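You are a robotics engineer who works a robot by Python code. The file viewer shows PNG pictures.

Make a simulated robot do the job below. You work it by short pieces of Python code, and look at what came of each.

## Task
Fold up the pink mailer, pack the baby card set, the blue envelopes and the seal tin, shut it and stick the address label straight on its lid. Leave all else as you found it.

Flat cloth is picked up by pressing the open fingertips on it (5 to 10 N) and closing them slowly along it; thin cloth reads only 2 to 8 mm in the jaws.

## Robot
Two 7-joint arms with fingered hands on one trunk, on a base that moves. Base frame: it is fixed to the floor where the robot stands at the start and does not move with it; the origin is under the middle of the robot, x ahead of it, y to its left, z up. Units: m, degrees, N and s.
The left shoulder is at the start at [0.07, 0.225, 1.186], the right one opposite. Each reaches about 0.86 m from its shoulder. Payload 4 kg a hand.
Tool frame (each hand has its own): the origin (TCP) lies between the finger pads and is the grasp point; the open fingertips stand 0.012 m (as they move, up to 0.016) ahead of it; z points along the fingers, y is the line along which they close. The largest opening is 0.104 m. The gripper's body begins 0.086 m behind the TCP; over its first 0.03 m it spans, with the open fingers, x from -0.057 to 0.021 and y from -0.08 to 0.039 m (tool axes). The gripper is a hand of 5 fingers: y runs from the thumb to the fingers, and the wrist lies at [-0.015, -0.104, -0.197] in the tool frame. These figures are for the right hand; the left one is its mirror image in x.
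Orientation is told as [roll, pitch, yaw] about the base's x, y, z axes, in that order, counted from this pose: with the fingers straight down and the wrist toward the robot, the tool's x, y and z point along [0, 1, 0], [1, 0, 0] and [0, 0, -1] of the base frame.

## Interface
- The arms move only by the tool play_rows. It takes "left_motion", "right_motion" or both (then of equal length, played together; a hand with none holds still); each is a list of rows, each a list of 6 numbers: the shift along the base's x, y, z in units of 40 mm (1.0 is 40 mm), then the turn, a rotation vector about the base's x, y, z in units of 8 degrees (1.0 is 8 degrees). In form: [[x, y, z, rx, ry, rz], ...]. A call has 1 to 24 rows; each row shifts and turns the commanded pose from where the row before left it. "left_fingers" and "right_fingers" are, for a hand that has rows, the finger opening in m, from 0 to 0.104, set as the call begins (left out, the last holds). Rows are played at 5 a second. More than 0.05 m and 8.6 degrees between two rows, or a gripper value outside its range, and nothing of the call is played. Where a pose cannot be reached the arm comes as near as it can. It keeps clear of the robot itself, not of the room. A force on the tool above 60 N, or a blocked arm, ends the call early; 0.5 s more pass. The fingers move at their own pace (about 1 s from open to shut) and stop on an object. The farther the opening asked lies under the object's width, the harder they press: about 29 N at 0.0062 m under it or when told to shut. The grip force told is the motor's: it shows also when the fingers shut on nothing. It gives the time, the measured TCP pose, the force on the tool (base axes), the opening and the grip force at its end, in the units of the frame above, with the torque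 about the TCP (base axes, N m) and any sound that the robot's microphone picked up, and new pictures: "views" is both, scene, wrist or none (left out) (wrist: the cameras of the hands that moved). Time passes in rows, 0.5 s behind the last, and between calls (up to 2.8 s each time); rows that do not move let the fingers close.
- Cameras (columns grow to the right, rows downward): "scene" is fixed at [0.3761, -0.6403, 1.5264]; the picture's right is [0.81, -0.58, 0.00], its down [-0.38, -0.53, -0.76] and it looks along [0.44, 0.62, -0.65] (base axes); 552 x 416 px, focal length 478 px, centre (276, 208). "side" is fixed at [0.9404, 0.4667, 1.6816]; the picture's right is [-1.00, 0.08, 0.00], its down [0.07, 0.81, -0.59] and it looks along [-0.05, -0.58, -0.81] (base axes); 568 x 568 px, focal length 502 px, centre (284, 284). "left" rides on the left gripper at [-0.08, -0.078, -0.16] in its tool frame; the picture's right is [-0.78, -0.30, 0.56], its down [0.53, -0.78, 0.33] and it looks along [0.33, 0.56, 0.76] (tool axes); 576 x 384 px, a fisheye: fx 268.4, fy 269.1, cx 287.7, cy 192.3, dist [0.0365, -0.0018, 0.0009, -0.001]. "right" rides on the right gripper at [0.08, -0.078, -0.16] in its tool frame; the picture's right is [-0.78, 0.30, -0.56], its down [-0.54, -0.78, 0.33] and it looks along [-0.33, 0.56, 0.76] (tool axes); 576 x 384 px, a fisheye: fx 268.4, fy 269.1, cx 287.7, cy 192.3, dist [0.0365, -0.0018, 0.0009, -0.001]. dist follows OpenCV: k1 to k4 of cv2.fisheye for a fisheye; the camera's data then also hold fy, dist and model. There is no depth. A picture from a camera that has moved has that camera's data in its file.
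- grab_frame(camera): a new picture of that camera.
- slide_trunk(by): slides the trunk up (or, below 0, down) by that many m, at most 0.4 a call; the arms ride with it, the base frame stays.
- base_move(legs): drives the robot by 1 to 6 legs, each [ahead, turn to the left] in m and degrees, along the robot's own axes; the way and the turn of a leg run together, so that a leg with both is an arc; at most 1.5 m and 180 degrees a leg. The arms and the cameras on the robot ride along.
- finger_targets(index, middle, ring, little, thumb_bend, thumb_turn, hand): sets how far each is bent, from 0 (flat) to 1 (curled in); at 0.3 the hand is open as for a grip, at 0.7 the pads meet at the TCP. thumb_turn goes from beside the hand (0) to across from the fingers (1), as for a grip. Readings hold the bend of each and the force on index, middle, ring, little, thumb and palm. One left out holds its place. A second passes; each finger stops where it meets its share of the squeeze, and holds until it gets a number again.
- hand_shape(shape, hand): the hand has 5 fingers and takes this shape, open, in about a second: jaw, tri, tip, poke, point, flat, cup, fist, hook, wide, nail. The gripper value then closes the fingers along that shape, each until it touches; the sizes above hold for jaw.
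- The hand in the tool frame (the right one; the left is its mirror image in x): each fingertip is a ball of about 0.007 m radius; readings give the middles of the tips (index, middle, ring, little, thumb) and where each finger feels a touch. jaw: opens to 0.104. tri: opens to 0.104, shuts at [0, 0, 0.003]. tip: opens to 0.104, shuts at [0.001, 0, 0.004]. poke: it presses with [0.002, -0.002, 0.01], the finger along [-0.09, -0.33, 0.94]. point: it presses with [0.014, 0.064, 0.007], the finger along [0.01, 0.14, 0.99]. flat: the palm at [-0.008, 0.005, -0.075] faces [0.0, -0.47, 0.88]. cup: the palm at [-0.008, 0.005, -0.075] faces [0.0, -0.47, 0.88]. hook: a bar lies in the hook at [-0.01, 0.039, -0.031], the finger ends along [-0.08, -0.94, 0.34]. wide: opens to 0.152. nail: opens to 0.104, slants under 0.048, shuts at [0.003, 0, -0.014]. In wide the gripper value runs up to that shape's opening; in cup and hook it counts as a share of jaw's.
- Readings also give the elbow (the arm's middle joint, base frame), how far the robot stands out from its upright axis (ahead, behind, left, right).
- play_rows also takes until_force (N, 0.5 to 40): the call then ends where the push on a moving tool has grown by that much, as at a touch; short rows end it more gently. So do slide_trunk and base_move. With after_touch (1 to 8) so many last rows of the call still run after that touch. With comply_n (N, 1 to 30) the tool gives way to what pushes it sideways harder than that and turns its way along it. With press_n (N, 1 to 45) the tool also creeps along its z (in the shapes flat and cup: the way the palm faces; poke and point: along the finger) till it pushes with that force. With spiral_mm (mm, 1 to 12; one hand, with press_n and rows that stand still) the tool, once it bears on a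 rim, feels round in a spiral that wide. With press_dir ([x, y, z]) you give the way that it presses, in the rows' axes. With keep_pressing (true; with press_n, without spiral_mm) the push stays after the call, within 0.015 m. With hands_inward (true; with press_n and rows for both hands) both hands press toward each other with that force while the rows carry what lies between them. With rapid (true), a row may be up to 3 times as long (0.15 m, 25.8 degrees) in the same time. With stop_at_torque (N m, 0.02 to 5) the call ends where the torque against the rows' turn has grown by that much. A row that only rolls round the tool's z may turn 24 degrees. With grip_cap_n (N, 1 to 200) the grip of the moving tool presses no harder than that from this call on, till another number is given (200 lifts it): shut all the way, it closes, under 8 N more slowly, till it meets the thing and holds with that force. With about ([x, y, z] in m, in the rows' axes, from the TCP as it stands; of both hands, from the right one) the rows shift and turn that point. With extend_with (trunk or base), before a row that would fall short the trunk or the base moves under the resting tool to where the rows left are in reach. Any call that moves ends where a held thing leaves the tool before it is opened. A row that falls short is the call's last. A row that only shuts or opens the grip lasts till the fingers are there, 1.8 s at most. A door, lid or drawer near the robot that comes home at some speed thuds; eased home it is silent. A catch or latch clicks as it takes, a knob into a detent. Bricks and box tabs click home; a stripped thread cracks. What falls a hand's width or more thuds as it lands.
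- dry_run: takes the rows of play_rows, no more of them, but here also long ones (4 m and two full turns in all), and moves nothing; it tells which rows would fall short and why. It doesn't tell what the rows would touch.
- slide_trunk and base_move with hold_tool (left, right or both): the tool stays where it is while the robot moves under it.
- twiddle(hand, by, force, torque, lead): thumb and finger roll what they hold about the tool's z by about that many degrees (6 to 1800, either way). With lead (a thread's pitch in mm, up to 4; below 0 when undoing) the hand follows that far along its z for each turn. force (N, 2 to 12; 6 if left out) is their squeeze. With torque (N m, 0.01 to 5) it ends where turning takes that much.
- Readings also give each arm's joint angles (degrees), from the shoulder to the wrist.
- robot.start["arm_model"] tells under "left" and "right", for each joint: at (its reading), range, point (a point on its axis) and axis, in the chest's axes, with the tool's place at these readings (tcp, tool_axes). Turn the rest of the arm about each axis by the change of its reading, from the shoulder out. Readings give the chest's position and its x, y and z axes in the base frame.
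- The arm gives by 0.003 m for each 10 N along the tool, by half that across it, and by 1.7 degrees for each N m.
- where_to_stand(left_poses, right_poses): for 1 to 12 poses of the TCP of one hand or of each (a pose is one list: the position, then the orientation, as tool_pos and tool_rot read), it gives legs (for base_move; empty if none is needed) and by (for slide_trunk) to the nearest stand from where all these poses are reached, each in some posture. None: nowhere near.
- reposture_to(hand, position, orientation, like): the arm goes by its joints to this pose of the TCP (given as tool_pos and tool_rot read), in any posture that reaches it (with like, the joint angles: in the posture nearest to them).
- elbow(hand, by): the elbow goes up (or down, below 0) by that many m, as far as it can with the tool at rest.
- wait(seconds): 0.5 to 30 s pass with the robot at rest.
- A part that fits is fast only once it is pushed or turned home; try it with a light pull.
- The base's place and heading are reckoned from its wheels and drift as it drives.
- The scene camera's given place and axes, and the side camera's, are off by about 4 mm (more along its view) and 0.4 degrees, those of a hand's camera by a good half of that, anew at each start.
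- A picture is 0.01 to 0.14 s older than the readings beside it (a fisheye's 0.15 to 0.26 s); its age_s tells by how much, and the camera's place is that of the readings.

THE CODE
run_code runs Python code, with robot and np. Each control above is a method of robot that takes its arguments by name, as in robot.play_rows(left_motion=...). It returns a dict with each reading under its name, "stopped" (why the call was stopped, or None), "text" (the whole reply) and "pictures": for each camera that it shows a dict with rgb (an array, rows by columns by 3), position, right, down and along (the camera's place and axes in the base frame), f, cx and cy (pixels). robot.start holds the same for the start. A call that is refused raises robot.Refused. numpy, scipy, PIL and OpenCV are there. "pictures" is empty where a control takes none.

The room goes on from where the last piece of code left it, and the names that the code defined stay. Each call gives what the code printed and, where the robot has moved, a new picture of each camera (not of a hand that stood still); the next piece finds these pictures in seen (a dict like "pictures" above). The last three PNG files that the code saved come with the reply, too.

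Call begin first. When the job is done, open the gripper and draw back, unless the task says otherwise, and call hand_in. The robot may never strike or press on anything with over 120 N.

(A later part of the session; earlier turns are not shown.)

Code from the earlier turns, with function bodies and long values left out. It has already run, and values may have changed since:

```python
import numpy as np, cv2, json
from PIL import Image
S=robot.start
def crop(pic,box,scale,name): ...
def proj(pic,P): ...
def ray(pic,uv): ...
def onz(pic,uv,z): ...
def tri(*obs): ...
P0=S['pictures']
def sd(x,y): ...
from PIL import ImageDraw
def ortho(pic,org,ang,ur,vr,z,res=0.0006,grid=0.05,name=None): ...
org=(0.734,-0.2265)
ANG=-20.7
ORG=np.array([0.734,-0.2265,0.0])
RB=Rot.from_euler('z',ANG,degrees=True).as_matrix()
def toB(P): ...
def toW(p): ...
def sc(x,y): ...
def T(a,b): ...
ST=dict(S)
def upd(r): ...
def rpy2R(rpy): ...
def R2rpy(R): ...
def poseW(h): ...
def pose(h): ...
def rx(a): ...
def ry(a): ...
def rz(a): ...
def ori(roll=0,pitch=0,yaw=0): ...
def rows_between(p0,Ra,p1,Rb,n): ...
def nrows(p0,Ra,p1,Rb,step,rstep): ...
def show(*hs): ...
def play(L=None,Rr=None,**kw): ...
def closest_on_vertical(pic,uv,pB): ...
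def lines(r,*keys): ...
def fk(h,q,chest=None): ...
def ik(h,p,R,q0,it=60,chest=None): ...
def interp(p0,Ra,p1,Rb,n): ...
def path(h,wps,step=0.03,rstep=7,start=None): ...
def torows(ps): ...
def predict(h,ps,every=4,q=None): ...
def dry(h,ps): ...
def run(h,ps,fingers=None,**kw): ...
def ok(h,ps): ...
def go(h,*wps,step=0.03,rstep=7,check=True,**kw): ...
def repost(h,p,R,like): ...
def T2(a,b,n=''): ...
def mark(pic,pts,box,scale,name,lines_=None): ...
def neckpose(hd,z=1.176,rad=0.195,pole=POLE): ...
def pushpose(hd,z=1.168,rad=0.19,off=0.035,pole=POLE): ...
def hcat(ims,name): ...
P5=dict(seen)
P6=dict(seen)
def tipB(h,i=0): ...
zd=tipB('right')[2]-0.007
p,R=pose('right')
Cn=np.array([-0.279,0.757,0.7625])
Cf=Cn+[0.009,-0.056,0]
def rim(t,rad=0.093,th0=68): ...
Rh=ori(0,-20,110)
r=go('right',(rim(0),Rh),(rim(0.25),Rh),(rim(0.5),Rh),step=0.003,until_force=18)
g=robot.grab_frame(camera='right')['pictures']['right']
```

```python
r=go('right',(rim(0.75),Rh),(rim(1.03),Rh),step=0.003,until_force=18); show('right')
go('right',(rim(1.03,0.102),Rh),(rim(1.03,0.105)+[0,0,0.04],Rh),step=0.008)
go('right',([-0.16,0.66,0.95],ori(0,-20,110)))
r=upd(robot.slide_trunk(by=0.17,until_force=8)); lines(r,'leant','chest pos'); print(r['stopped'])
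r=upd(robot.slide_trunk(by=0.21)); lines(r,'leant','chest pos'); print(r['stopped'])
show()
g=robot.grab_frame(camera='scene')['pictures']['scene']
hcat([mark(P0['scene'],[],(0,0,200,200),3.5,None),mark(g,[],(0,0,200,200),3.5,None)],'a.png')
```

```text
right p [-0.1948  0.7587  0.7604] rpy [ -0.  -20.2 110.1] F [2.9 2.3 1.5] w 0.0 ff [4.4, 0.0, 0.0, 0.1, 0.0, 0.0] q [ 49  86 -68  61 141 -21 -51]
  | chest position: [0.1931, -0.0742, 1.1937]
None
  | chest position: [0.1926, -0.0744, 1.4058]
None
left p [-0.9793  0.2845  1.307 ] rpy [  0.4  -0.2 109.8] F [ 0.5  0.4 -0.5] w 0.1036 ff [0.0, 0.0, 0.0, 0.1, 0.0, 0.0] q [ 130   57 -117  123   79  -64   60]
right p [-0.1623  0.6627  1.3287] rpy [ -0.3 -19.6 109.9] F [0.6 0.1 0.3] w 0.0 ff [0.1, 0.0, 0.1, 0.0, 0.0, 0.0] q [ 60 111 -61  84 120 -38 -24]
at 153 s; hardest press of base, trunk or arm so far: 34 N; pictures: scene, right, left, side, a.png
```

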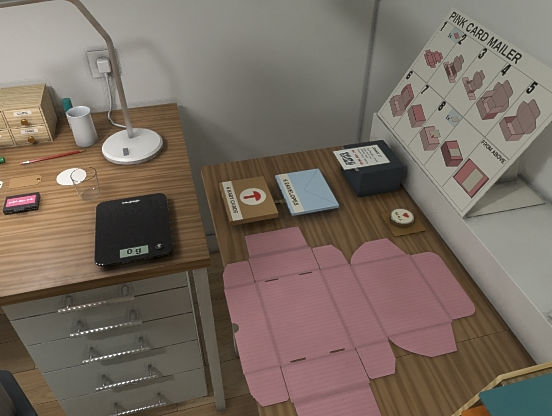

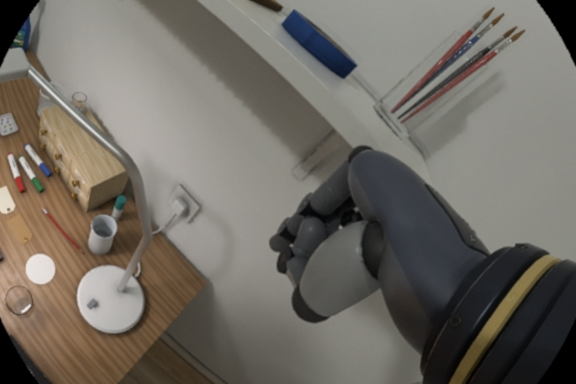

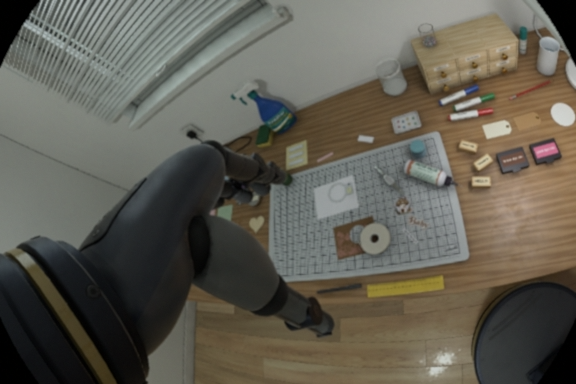

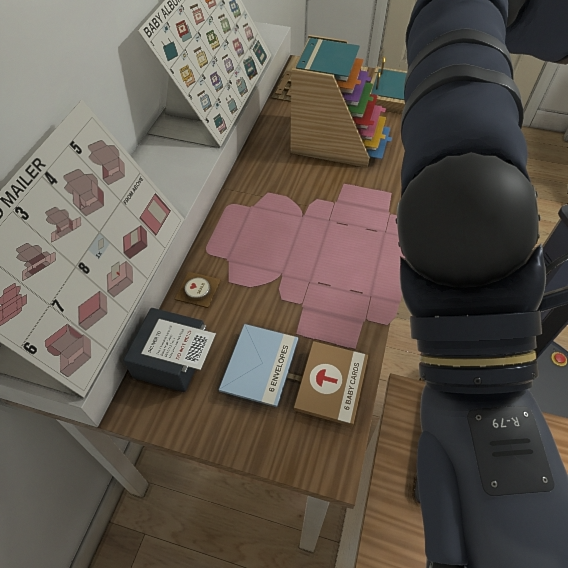

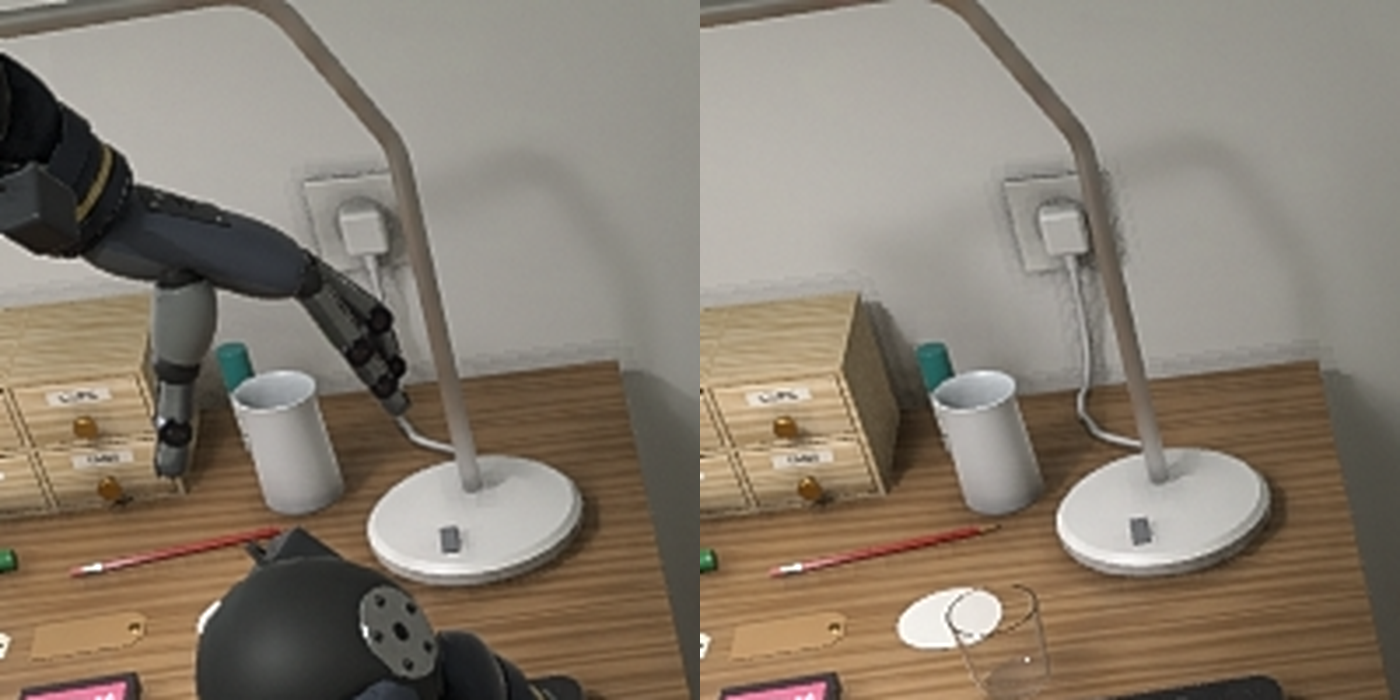

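```python
go('right',([-0.25,0.50,1.33],ori(0,-10,115)),([-0.50,0.47,1.32],ori(0,0,130)))
r=upd(robot.slide_trunk(by=0.03)); 
for h in('left','right'): print(np.round(fk(h,ST[h+'_joint angles'])['pts'][[1,3,5]],3))
hd=ST['robot x, y, heading'][2]; print(hd)
r=upd(robot.base_move(legs=[[0,ANG-hd]],until_force=10)); lines(r,'leant','heading','bump'); print(r['stopped'])
show()
```

```text
[[-0.791 -0.099  1.435]
 [-1.1   -0.094  1.553]
 [-0.957  0.181  1.534]]
[[-0.399  0.122  1.435]
 [-0.175  0.238  1.648]
 [-0.422  0.398  1.548]]
98.6
  | robot x, y, heading: [0.1927, -0.0732, -21.7]
None
left p [-0.0597  0.1443  1.3374] rpy [  0.4  -0.3 -10.3] F [-0.6  0.6  0. ] w 0.1036 ff [0.0, 0.1, 0.0, 0.0, 0.0, 0.0] q [ 130   57 -117  123   79  -64   60]
right p [-0.1404 -0.3631  1.3515] rpy [-0.1 -0.3  9.5] F [-0.6  0.4  0.4] w 0.0 ff [0.0, 0.0, 0.1, 0.0, 0.0, 0.1] q [  8 130  -3 132 104 -36  34]
at 175 s; hardest press of base, trunk or arm so far: 34 N; pictures: scene, right, left, side
```

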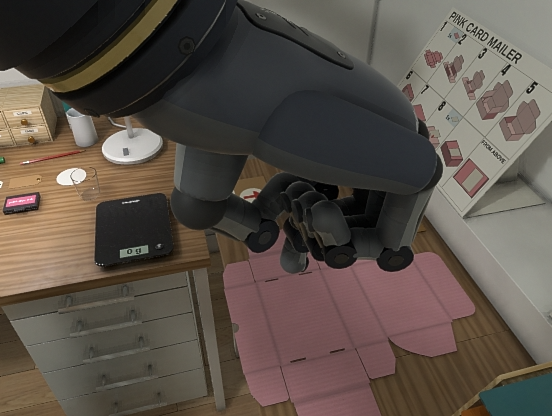

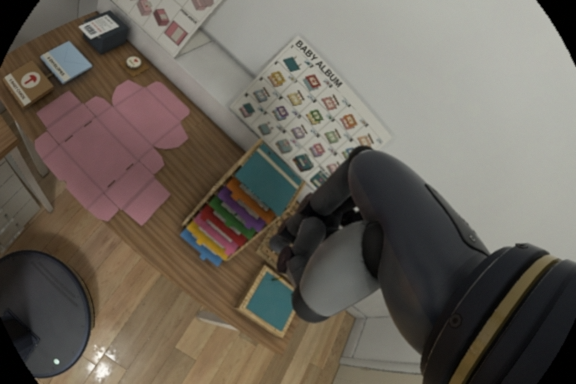

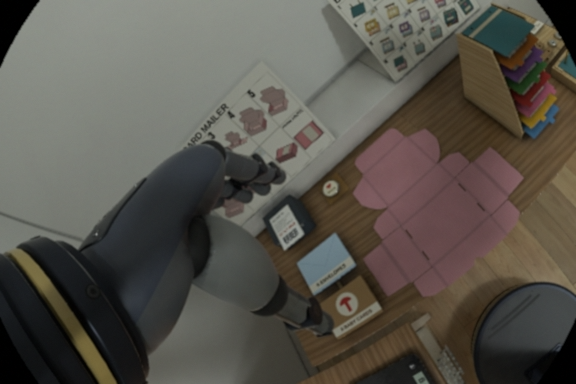

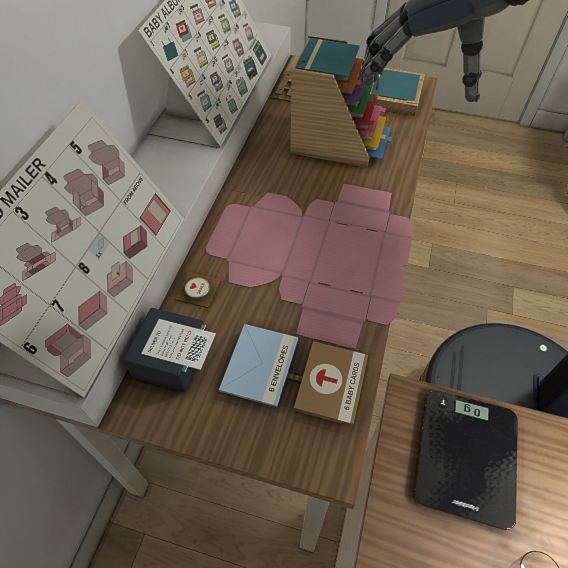

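```python
q,e,k=ik('right',np.array([-0.16,-0.50,1.18]),ori(0,-10,-10),[50,60,-50,100,60,-60,55]); print(q,e,k['pts'][3])
repost('right',[-0.16,-0.50,1.18],ori(0,-10,-10),q)
cam=P0['scene']; cp=toB(cam['position']); ca=cam['along']@RB; cr=cam['right']@RB; cd=cam['down']@RB
print(cp,ca)
Rv=np.stack([ca,cr,cd],1); print(np.linalg.det(Rv),R2rpy(Rv))
pv=cp+0.33*ca+0.05*cd
ps=path('left',[(pv,Rv)]); predict('left',ps)
if ok('left',ps): run('left',ps)
show()
```

```text
[ 35.49181548 109.28271157 -64.27201095 131.15970578  27.66199916
 -31.62529623  79.11921475] 2.6161373337051655e-05 [-0.54399657 -0.59264405  1.5155232 ]
None
[-0.18852753 -0.51359539  1.5264    ] [ 0.19791048  0.73404325 -0.6496    ]
0.9999808658560001 [-4.05144781e+01 -5.69233143e-04 -1.50881258e+01]
0 [-0.06   0.144  1.338] err 0.0000 [ 130   57 -117  123   79  -63   60] elb [-0.33  0.44  1.55] wr [-0.16  0.18  1.53]
4 [-0.078  0.033  1.322] err 0.0000 [ 124   44 -113  124   77  -57   79] elb [-0.27  0.39  1.57] wr [-0.17  0.1   1.51]
8 [-0.096 -0.079  1.306] err 0.0000 [ 117   30 -109  122   69  -52   98] elb [-0.22  0.32  1.56] wr [-0.18  0.02  1.49]
12 [-0.114 -0.191  1.29 ] err 0.0000 [ 108   16 -104  115   58  -49  114] elb [-0.18  0.24  1.53] wr [-0.19 -0.06  1.45]
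16 [-0.132 -0.303  1.274] err 0.0000 [  98    2 -101  103   46  -47  125] elb [-0.16  0.16  1.48] wr [-0.2  -0.14  1.41]
left p [-0.1313 -0.3047  1.2716] rpy [-40.3  -0.2 -14.8] F [ 0.4 -0.2 -0.4] w 0.1036 ff [0.0, 0.0, 0.0, 0.1, 0.1, 0.1] q [  97    1 -101  103   45  -48  125]
right p [-0.1593 -0.4992  1.1806] rpy [ -0.   -9.8 -10.1] F [ 0.6 -0.7 -0.6] w 0.0 ff [0.0, 0.0, 0.0, 0.0, 0.1, 0.0] q [ 36 109 -64 131  28 -32  79]
at 181 s; hardest press of base, trunk or arm so far: 34 N; pictures: scene, right, left, side
```

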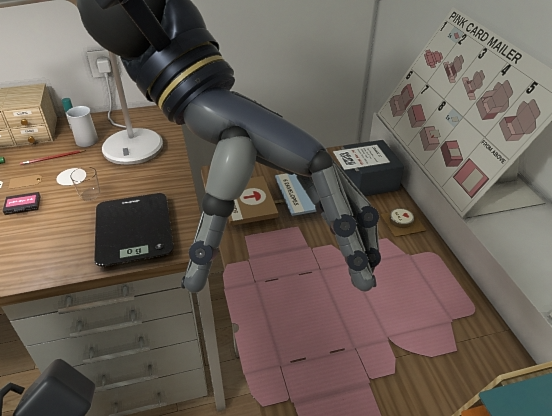

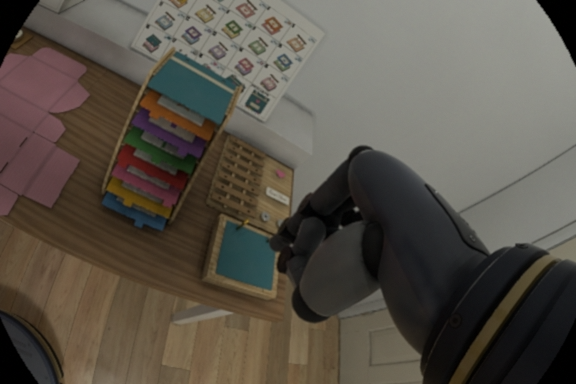

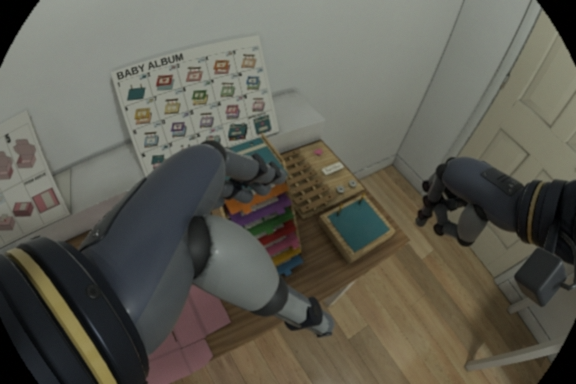

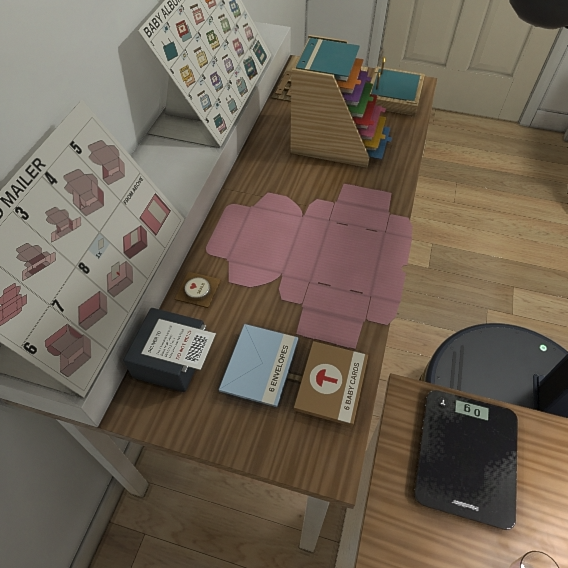

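```python
HS={}
def handview(name,off=np.zeros(3),res=0.0005):
    g=robot.grab_frame(camera='scene')['pictures']['scene']; p,R=pose('left')
    HS[name]=dict(pic=g,p=p,R=R,tips=np.array(ST['left_fingertips']),bend=ST['left_bend'],w=ST['left_gripper_width'])
    print(name,ST['left_gripper_width'],ST['left_bend'],np.round(np.array(ST['left_fingertips'])*1000).astype(int).tolist())
def drawhand(name,off=np.zeros(3),res=0.0005,yr=(-0.11,0.12),zr=(-0.15,0.03)):
    H=HS[name]; ys=np.arange(*yr,res); zs=np.arange(*zr,res); zz,yy=np.meshgrid(zs,ys,indexing='ij')
    P=H['p']+(np.stack([0*yy-0.004,yy,zz],-1)+off)@H['R'].T
    uv=proj(H['pic'],toW(P)).astype(np.float32); im=Image.fromarray(cv2.remap(H['pic']['rgb'],uv[...,0],uv[...,1],cv2.INTER_CUBIC)); d=ImageDraw.Draw(im,'RGBA')
    for y in np.arange(-0.1,0.121,0.02): x=(y-yr[0])/res; d.line([(x,0),(x,im.height)],fill=(255,255,0,60)); d.text((x+1,0),'%d'%round(y*1000),fill='yellow')
    for z in np.arange(-0.14,0.03,0.02): x=(z-zr[0])/res; d.line([(0,x),(im.width,x)],fill=(255,255,0,60)); d.text((0,x),'%d'%round(z*1000),fill='yellow')
    for t in H['tips'][[0,4]]:
        x,y=(t[1]-yr[0])/res,(t[2]-zr[0])/res; rr=0.007/res; d.ellipse([x-rr,y-rr,x+rr,y+rr],outline=(0,255,0,255))
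    d.text((40,14),name,fill='white'); return im
def still(h,n=1,**kw): return play(**{('L' if h=='left' else 'Rr'):[[0]*6]*n},**kw)
def grip(h,w,n=1,**kw): return still(h,n,**{h+'_fingers':w},**kw)
def shape(h,s): return upd(robot.hand_shape(shape=s,hand=h))
handview('jaw104')
for w in (0.05,0.004): grip('left',w,6); handview('jaw%d'%(w*1000))
grip('left',0.1,6)
shape('left','nail'); handview('nail104')
for w in (0.045,0.02): grip('left',w,6); handview('nail%d'%(w*1000))
grip('left',0.1,6)
for s in ('point','poke','flat','hook','wide','cup'): shape('left',s); handview(s)
def grid(ims,nc,name):
    rows=[hcat(ims[i:i+nc],None) for i in range(0,len(ims),nc)]; o=Image.new('RGB',(max(r.width for r in rows),sum(r.height for r in rows))); y=0
    for r in rows: o.paste(r,(0,y)); y+=r.height
    o.save(name)
ks=list(HS); grid([drawhand(k) for k in ks[:6]],3,'a.png'); grid([drawhand(k) for k in ks[6:]],3,'b.png')
```

```text
jaw104 0.1036 [0.3, 0.3, 0.3, 0.3, 0.3, 0.97] [[-6, 58, 3], [11, 58, 4], [28, 60, 0], [44, 57, -18], [-1, -58, 2]]
jaw50 0.0505 [0.51, 0.51, 0.51, 0.51, 0.51, 1.0] [[-6, 32, 4], [11, 32, 4], [27, 33, 0], [42, 35, -12], [0, -32, 3]]
jaw4 0.0021 [0.69, 0.68, 0.69, 0.69, 0.7, 1.0] [[-6, 10, 4], [11, 8, 4], [28, 9, 0], [44, 11, -12], [1, -9, 3]]
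nail104 0.0998 [0.32, 0.92, 0.92, 0.92, 0.33, 0.97] [[0, 55, 4], [9, -4, -44], [26, -7, -50], [37, -9, -55], [0, -60, 1]]
nail45 0.0436 [0.62, 0.93, 0.95, 0.96, 0.4, 1.0] [[-1, 29, -14], [9, -4, -46], [25, -7, -56], [36, -8, -61], [0, -30, -15]]
nail20 0.0196 [0.72, 0.93, 0.95, 0.96, 0.5, 1.0] [[-3, 18, -14], [9, -4, -46], [24, -7, -56], [36, -9, -62], [-2, -18, -15]]
point 0.0 [0.26, 0.97, 0.96, 0.95, 1.0, 0.58] [[-14, 63, 0], [10, -8, -52], [27, -11, -57], [37, -11, -59], [-18, 33, -27]]
poke 0.0 [0.71, 0.9, 0.91, 0.93, 1.0, 0.93] [[-2, 3, 4], [9, -3, -42], [25, -6, -49], [38, -8, -57], [-12, 2, -38]]
flat 0.0 [0.04, 0.03, 0.09, 0.14, 0.76, 0.3] [[-10, 91, -17], [11, 103, -16], [32, 87, -14], [56, 67, -28], [-45, 53, -46]]
hook 0.0402 [0.55, 0.48, 0.55, 0.6, 0.75, 0.13] [[-8, 36, -14], [10, 42, -8], [28, 33, -15], [48, 27, -29], [-49, 49, -42]]
wide 0.1278 [0.15, 0.18, 0.16, 0.08, 0.0, 0.8] [[-6, 82, -14], [11, 80, -12], [27, 79, -14], [47, 71, -32], [-6, -79, -11]]
cup 0.06 [0.0, 0.0, 0.0, 0.0, 0.33, 0.31] [[-19, 98, -26], [10, 107, -20], [38, 100, -27], [61, 78, -41], [-59, 36, -33]]
at 208 s; hardest press of base, trunk or arm so far: 34 N; pictures: scene, left, side, a.png, b.png
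```

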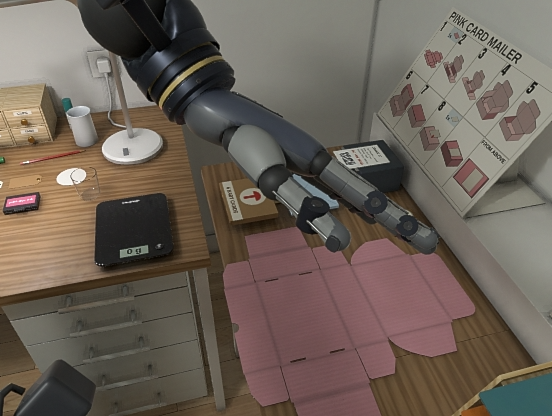

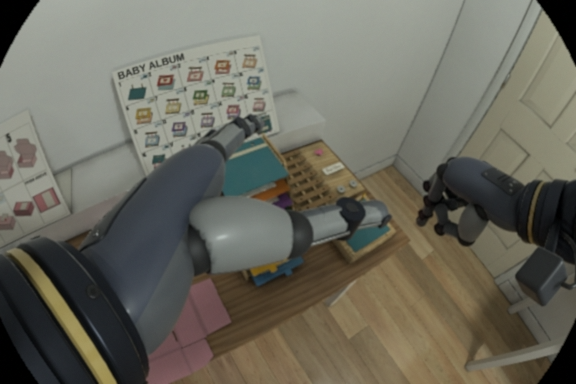

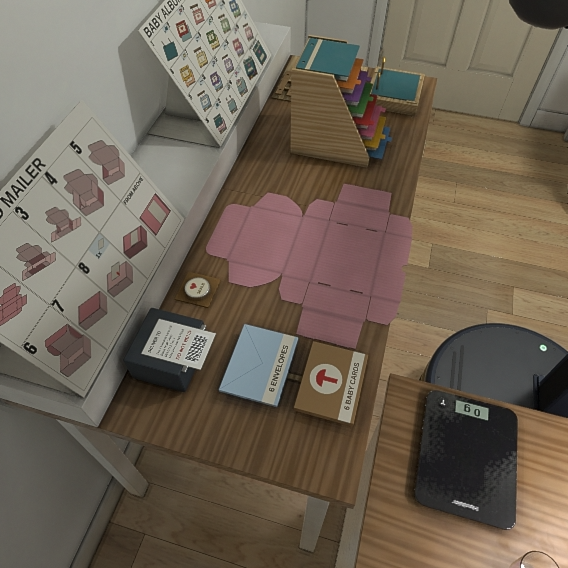

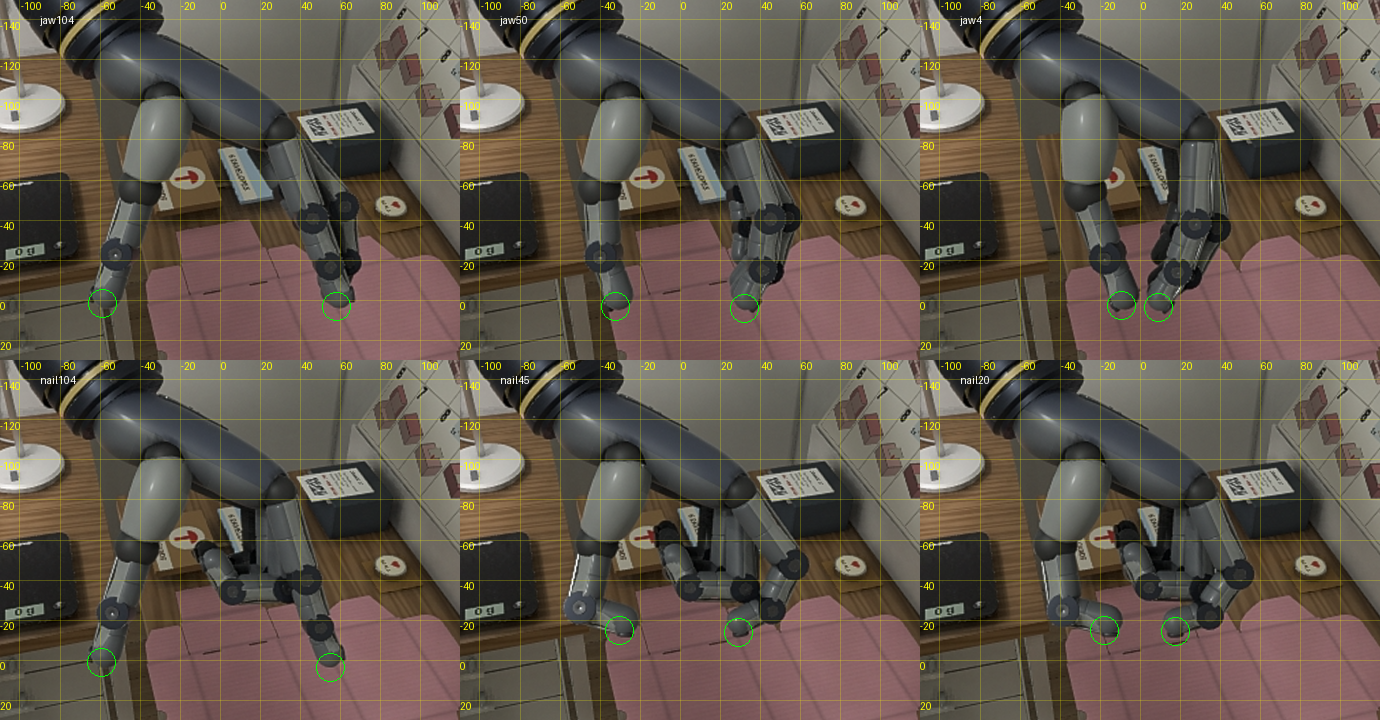

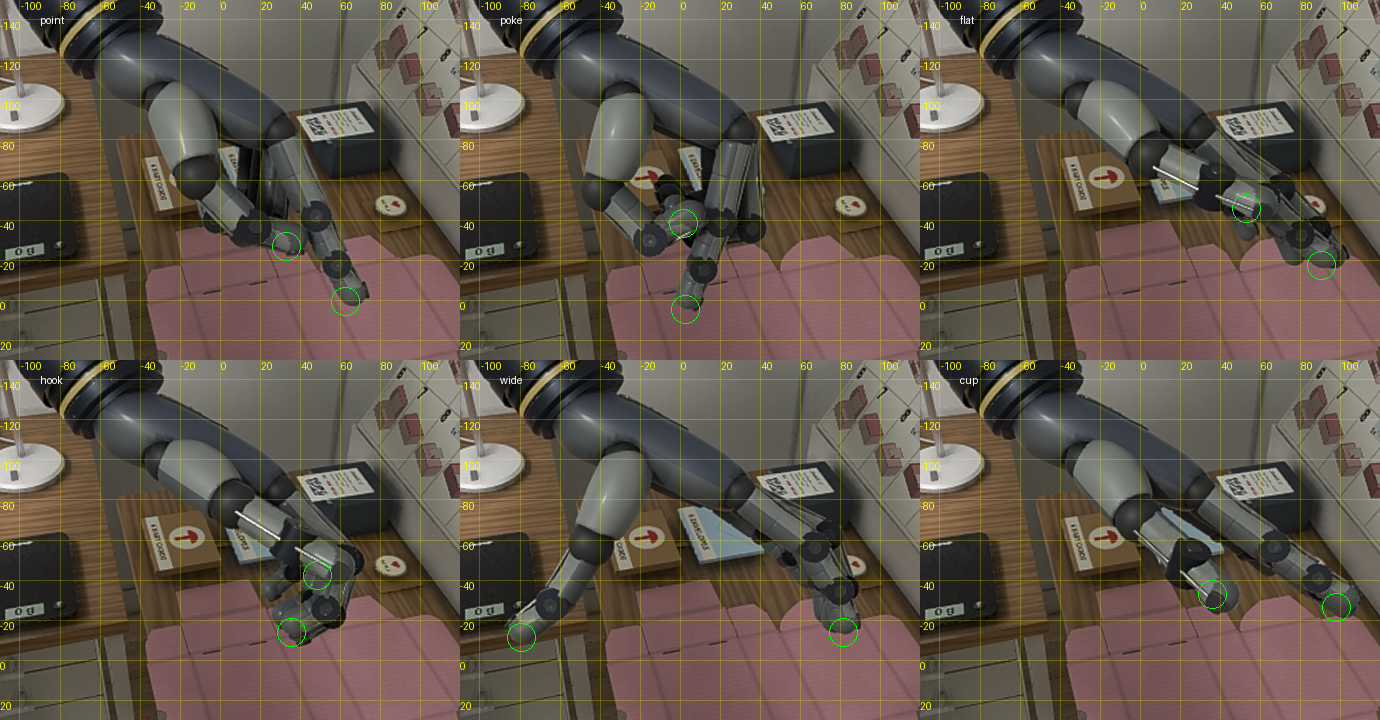

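```python
shape('left','jaw'); shape('right','jaw')
go('left',([-0.02,0.16,1.24],ori(0,0,-15)))
q,e,k=ik('right',np.array([-0.02,-0.17,1.24]),ori(0,0,15),[85,50,-80,110,70,-60,55]); print(q,e,k['pts'][3])
repost('right',[-0.02,-0.17,1.24],ori(0,0,15),q)
for h in('left','right'): print(np.round(fk(h,ST[h+'_joint angles'])['pts'][[1,3,5]],3))
r=upd(robot.slide_trunk(by=-0.25)); lines(r,'leant','chest pos'); show()
for h in('left','right'):
    g=robot.grab_frame(camera=h)['pictures'][h]; ortho(g,org,ANG,(-0.16,0.36),(-0.27,0.27),0.806,res=0.0005,name=h+'.png')
```

```text
[ 87.29843761  44.39026211 -86.49087042 114.55800216  57.84745371
 -71.4107619   58.9737395 ] 2.5490070781596044e-06 [-0.2448194  -0.49424483  1.4254423 ]
None
[[-0.486  0.174  1.438]
 [-0.303  0.438  1.517]
 [-0.115  0.203  1.438]]
[[-0.492 -0.275  1.438]
 [-0.243 -0.492  1.412]
 [-0.115 -0.211  1.437]]
  | chest position: [0.1919, -0.076, 1.1874]
left p [-0.0201  0.1607  0.9914] rpy [ -0.3   0.2 -15. ] F [-0.2 -0.6 -0.4] w 0.0985 ff [0.0, 0.0, 0.0, 0.1, 0.0, 0.0] q [ 116   57 -122  116   68  -50   55]
right p [-0.0205 -0.1689  0.9911] rpy [ 0.   0.  15.1] F [-0.5  0.1 -0.3] w 0.0977 ff [0.1, 0.0, 0.0, 0.0, 0.0, 0.1] q [ 85  44 -84 114  57 -73  58]
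at 222 s; hardest press of base, trunk or arm so far: 34 N; pictures: scene, right, left, side, left.png, right.png
```

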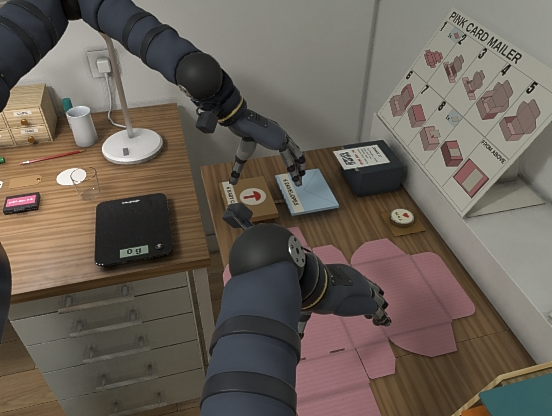

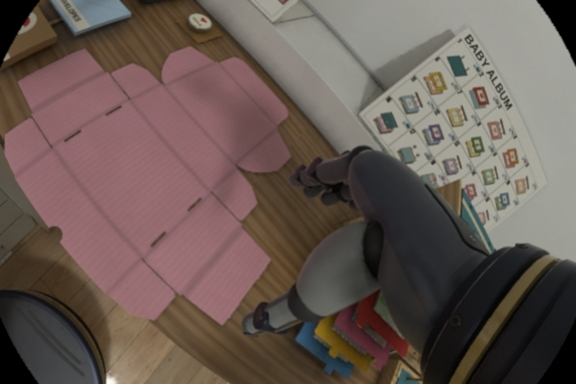

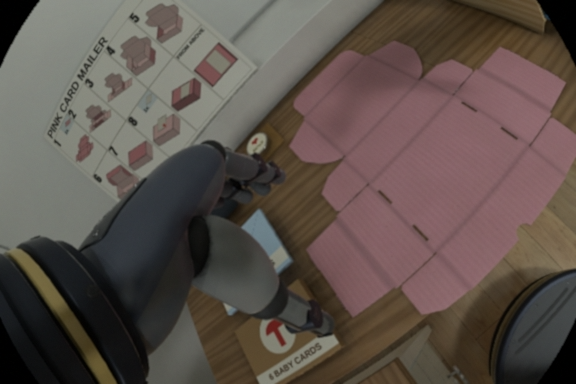

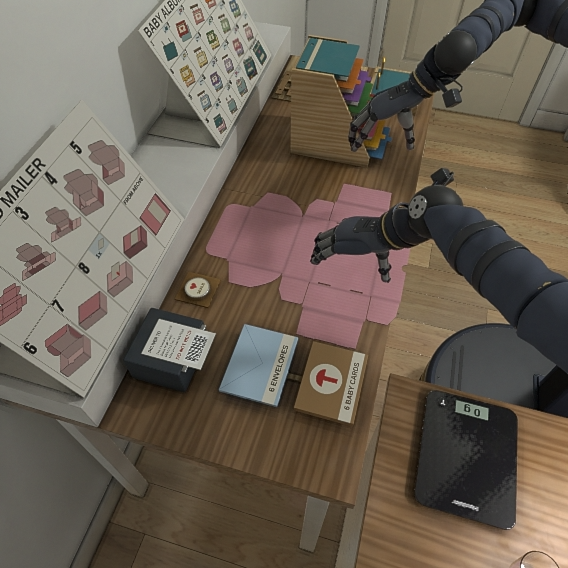

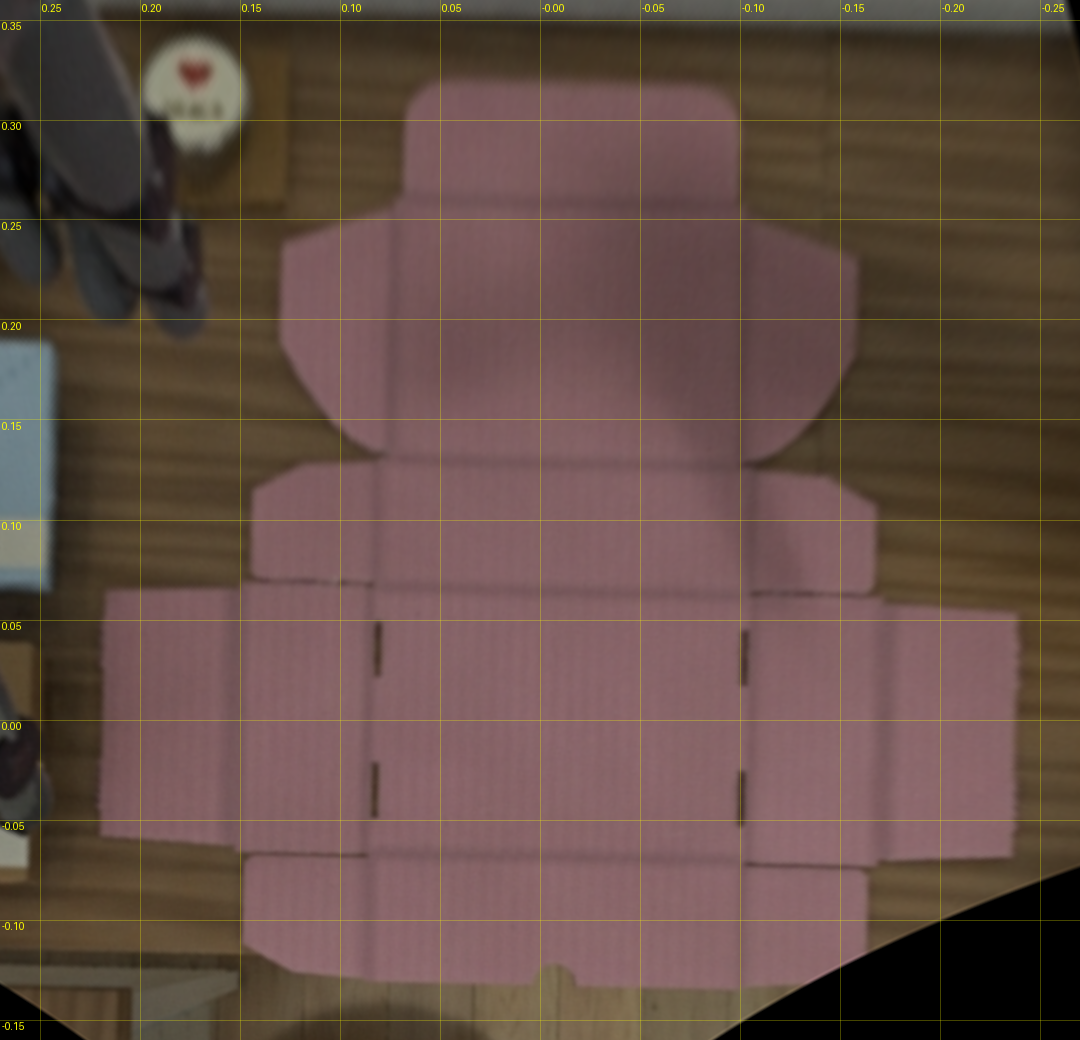

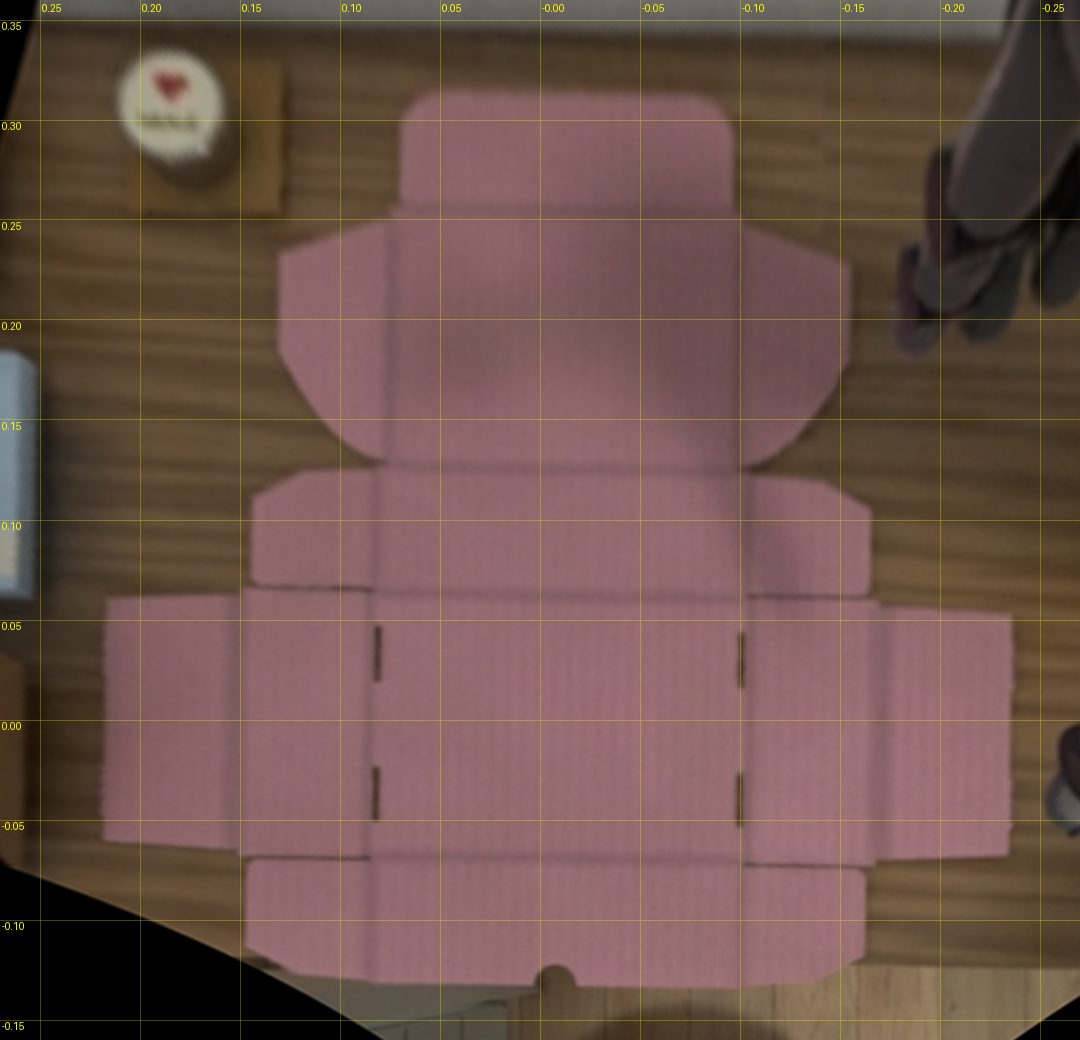

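```python
ORG0=ORG.copy(); RB0=RB.copy(); ANG0=ANG
ORG=toW([-0.0028,-0.0088,0]); ANG=ANG-1.1; RB=rz(ANG); org=ORG[:2]
CF={'scene':(np.eye(3),np.zeros(3)),'side':(np.eye(3),np.zeros(3))}
def fixcam(name,pic):
    if name not in CF: return pic
    Q,t=CF[name]; o=dict(pic); b=S['pictures'][name]
    o['position']=toW(Q@((b['position']-ORG0)@RB0)+t)
    for k in('right','down','along'): o[k]=RB@Q@(b[k]@RB0)
    return o
def snap(name): return fixcam(name,robot.grab_frame(camera=name)['pictures'][name])
shape('left','poke')
def touch(h,dz=0.04,f=2.0,step=0.002):
    p,R=pose(h); r=go(h,(p-[0,0,dz],None),step=step,until_force=f); return r
Rl=ori(0,-10,-30)
go('left',([0.0,0.03,0.83],Rl))
touch('left',0.03); r=upd(robot.wait(seconds=0.5)); show('left'); print('card',tipB('left'),r['left_mean force'])
go('left',([0.0,0.03,0.83],Rl),([-0.09,0.185,0.83],Rl))
touch('left',0.03); r=upd(robot.wait(seconds=0.5)); show('left'); print('table',tipB('left'),r['left_mean force'])
go('left',([-0.09,0.185,0.84],Rl))
```

```text
STOPPED: stopped in row 11 (left hand): the force on the tool changed by as much as was asked; the commanded pose now lies on the row's line, as far along as the tool got
left p [2.000e-04 3.080e-02 8.122e-01] rpy [  0.1 -10.2 -30. ] F [-0.7  0.6  1.2] w 0.0003 ff [0.7, 0.0, 0.0, 0.1, 0.0, 0.0] q [  82   37 -116  103   21  -36   79]
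card [-0.00098865  0.02793162  0.8093228 ] [0.09, 0.13, 0.02]
STOPPED: stopped in row 11 (left hand): the force on the tool changed by as much as was asked; the commanded pose now lies on the row's line, as far along as the tool got
left p [-0.0891  0.1863  0.8099] rpy [  0.1 -10.2 -30. ] F [ 0.5 -0.4 -0.4] w 0.0003 ff [0.3, 0.1, 0.1, 0.0, 0.0, 0.1] q [  80   69 -119  118   11  -24   71]
table [-0.08867881  0.18417215  0.80761385] [0.07, -0.07, 0.22]
at 239 s; hardest press of base, trunk or arm so far: 34 N; pictures: scene, left, side
```

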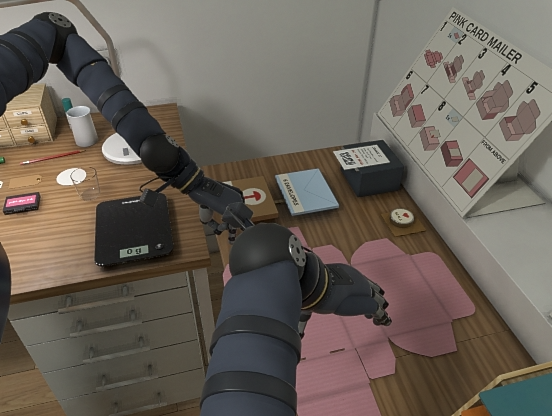

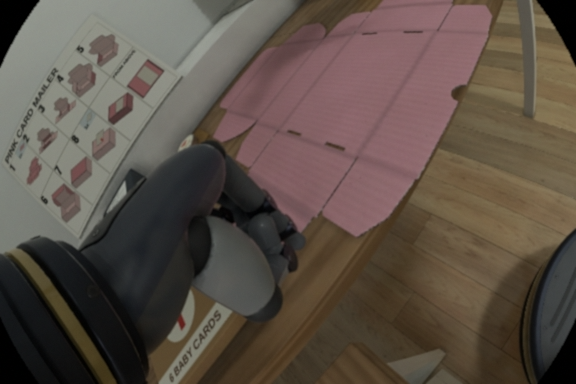

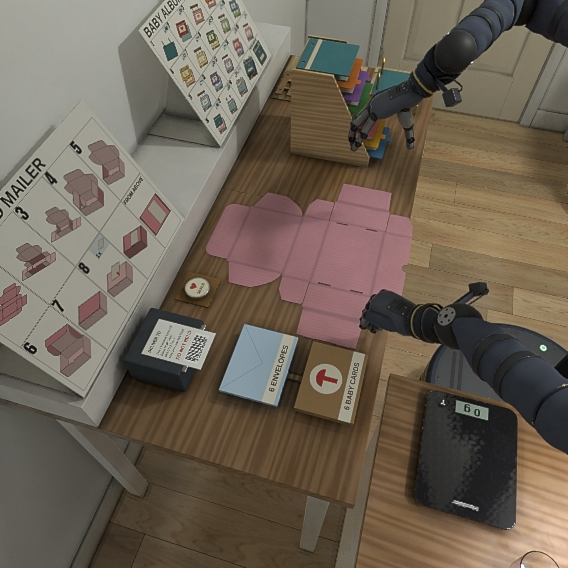

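```python
ZT=0.8005; ZC=0.8023
def segdist(a,b,c,d,n=12):
    A=a+np.linspace(0,1,n)[:,None]*(b-a); u=d-c; t=np.clip(((A-c)@u)/max(u@u,1e-12),0,1)
    return np.linalg.norm(A-(c+t[:,None]*u),axis=1).min()
def boxdist(a,b,lo,hi,n=12):
    A=a+np.linspace(0,1,n)[:,None]*(b-a); return np.linalg.norm(np.maximum(0,np.maximum(np.array(lo)-A,A-np.array(hi))),axis=1).min()
def caps(h,k):
    s=1 if h=='right' else -1; T=lambda x,y,z:k['p']+k['R']@np.array([s*x,y,z]); P=k['pts']
    return [('upper',P[1],P[3],0.062),('fore',P[3],P[5],0.055),('wrist',P[5],T(-0.015,-0.065,-0.145),0.05),('cam',T(0.08,-0.078,-0.16),T(0.088,-0.09,-0.178),0.03),
            ('palm',T(0.0,-0.05,-0.125),T(0.002,0.025,-0.083),0.02),('palm2',T(-0.035,-0.05,-0.125),T(-0.04,0.022,-0.085),0.02)]
OBS={'lamp':((-0.66,0.30,1.15),(-0.555,0.72,1.21)),'lampneck':((-0.6,0.64,1.15),(-0.26,0.74,1.21)),'rack':((-0.02,-0.52,0.8),(0.25,-0.295,1.06)),
     'ledge':((0.345,-1,0.8),(0.6,0.55,0.93)),'board':((0.36,0.0,0.9),(0.6,0.55,1.25)),'table':((-0.115,-1,0.77),(0.35,0.52,0.80)),'desk':((-2,0.25,0.5),(-0.13,0.9,0.79)),
     'printer':((0.22,0.29,0.8),(0.35,0.41,0.882)),'items':((-0.085,0.245,0.8),(0.165,0.395,0.833))}
def clearance(h,k,ko=None):
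    out=[]
    for n,a,b,rad in caps(h,k):
        for o,(lo,hi) in OBS.items(): out.append((boxdist(a,b,lo,hi)-rad,n,o))
        if ko is not None:
            oh='left' if h=='right' else 'right'
            for n2,c,d,r2 in caps(oh,ko): out.append((segdist(a,b,c,d)-rad-r2,n,oh+' '+n2))
    return min(out)
def guard(h,ps,margin=0.012,verbose=False,q=None,qo=None):
    oh='left' if h=='right' else 'right'; ko=fk(oh,ST[oh+'_joint angles'] if qo is None else qo); q=ST[h+'_joint angles'] if q is None else q; worst=(9,); emax=0
    for i,(p,R) in enumerate(ps):
        q,e,k=ik(h,p,R,q); emax=max(emax,e); c=clearance(h,k,ko)+(i,)
        if c<worst: worst=c
    if verbose or worst[0]<margin: print('clearance %.3f'%worst[0],worst[1:],'of',len(ps),'err %.4f'%emax,'q',np.round(q).astype(int),'elb',np.round(k['pts'][3],2))
    return worst[0]>=margin
def go(h,*wps,step=0.03,rstep=7,check=True,margin=0.012,**kw):
    ps=path(h,wps,step,rstep)
    if check and not (guard(h,ps,margin) and ok(h,ps)): raise RuntimeError('not reachable or too close')
    return run(h,ps,**kw)
for h in('left','right'): print(clearance(h,fk(h,ST[h+'_joint angles'])), toB(ST[h+'_elbow']))
go('left',([-0.02,0.16,0.95],ori(0,0,-15)))
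go('right',([-0.02,-0.17,0.95],ori(0,0,15)))
for h in('left','right'):
    g=snap(h); ortho(g,org,ANG,(-0.16,0.36),(-0.27,0.27),ZC,res=0.0005,name=h+'.png')
```

```text
(np.float64(0.04623739013534603), 'upper', 'lamp') [-0.36546173  0.48026737  1.1723    ]
(np.float64(0.08028240054355343), 'palm2', 'rack') [-0.23189633 -0.48861991  1.1696    ]
at 245 s; hardest press of base, trunk or arm so far: 34 N; pictures: scene, right, left, side, left.png, right.png
```

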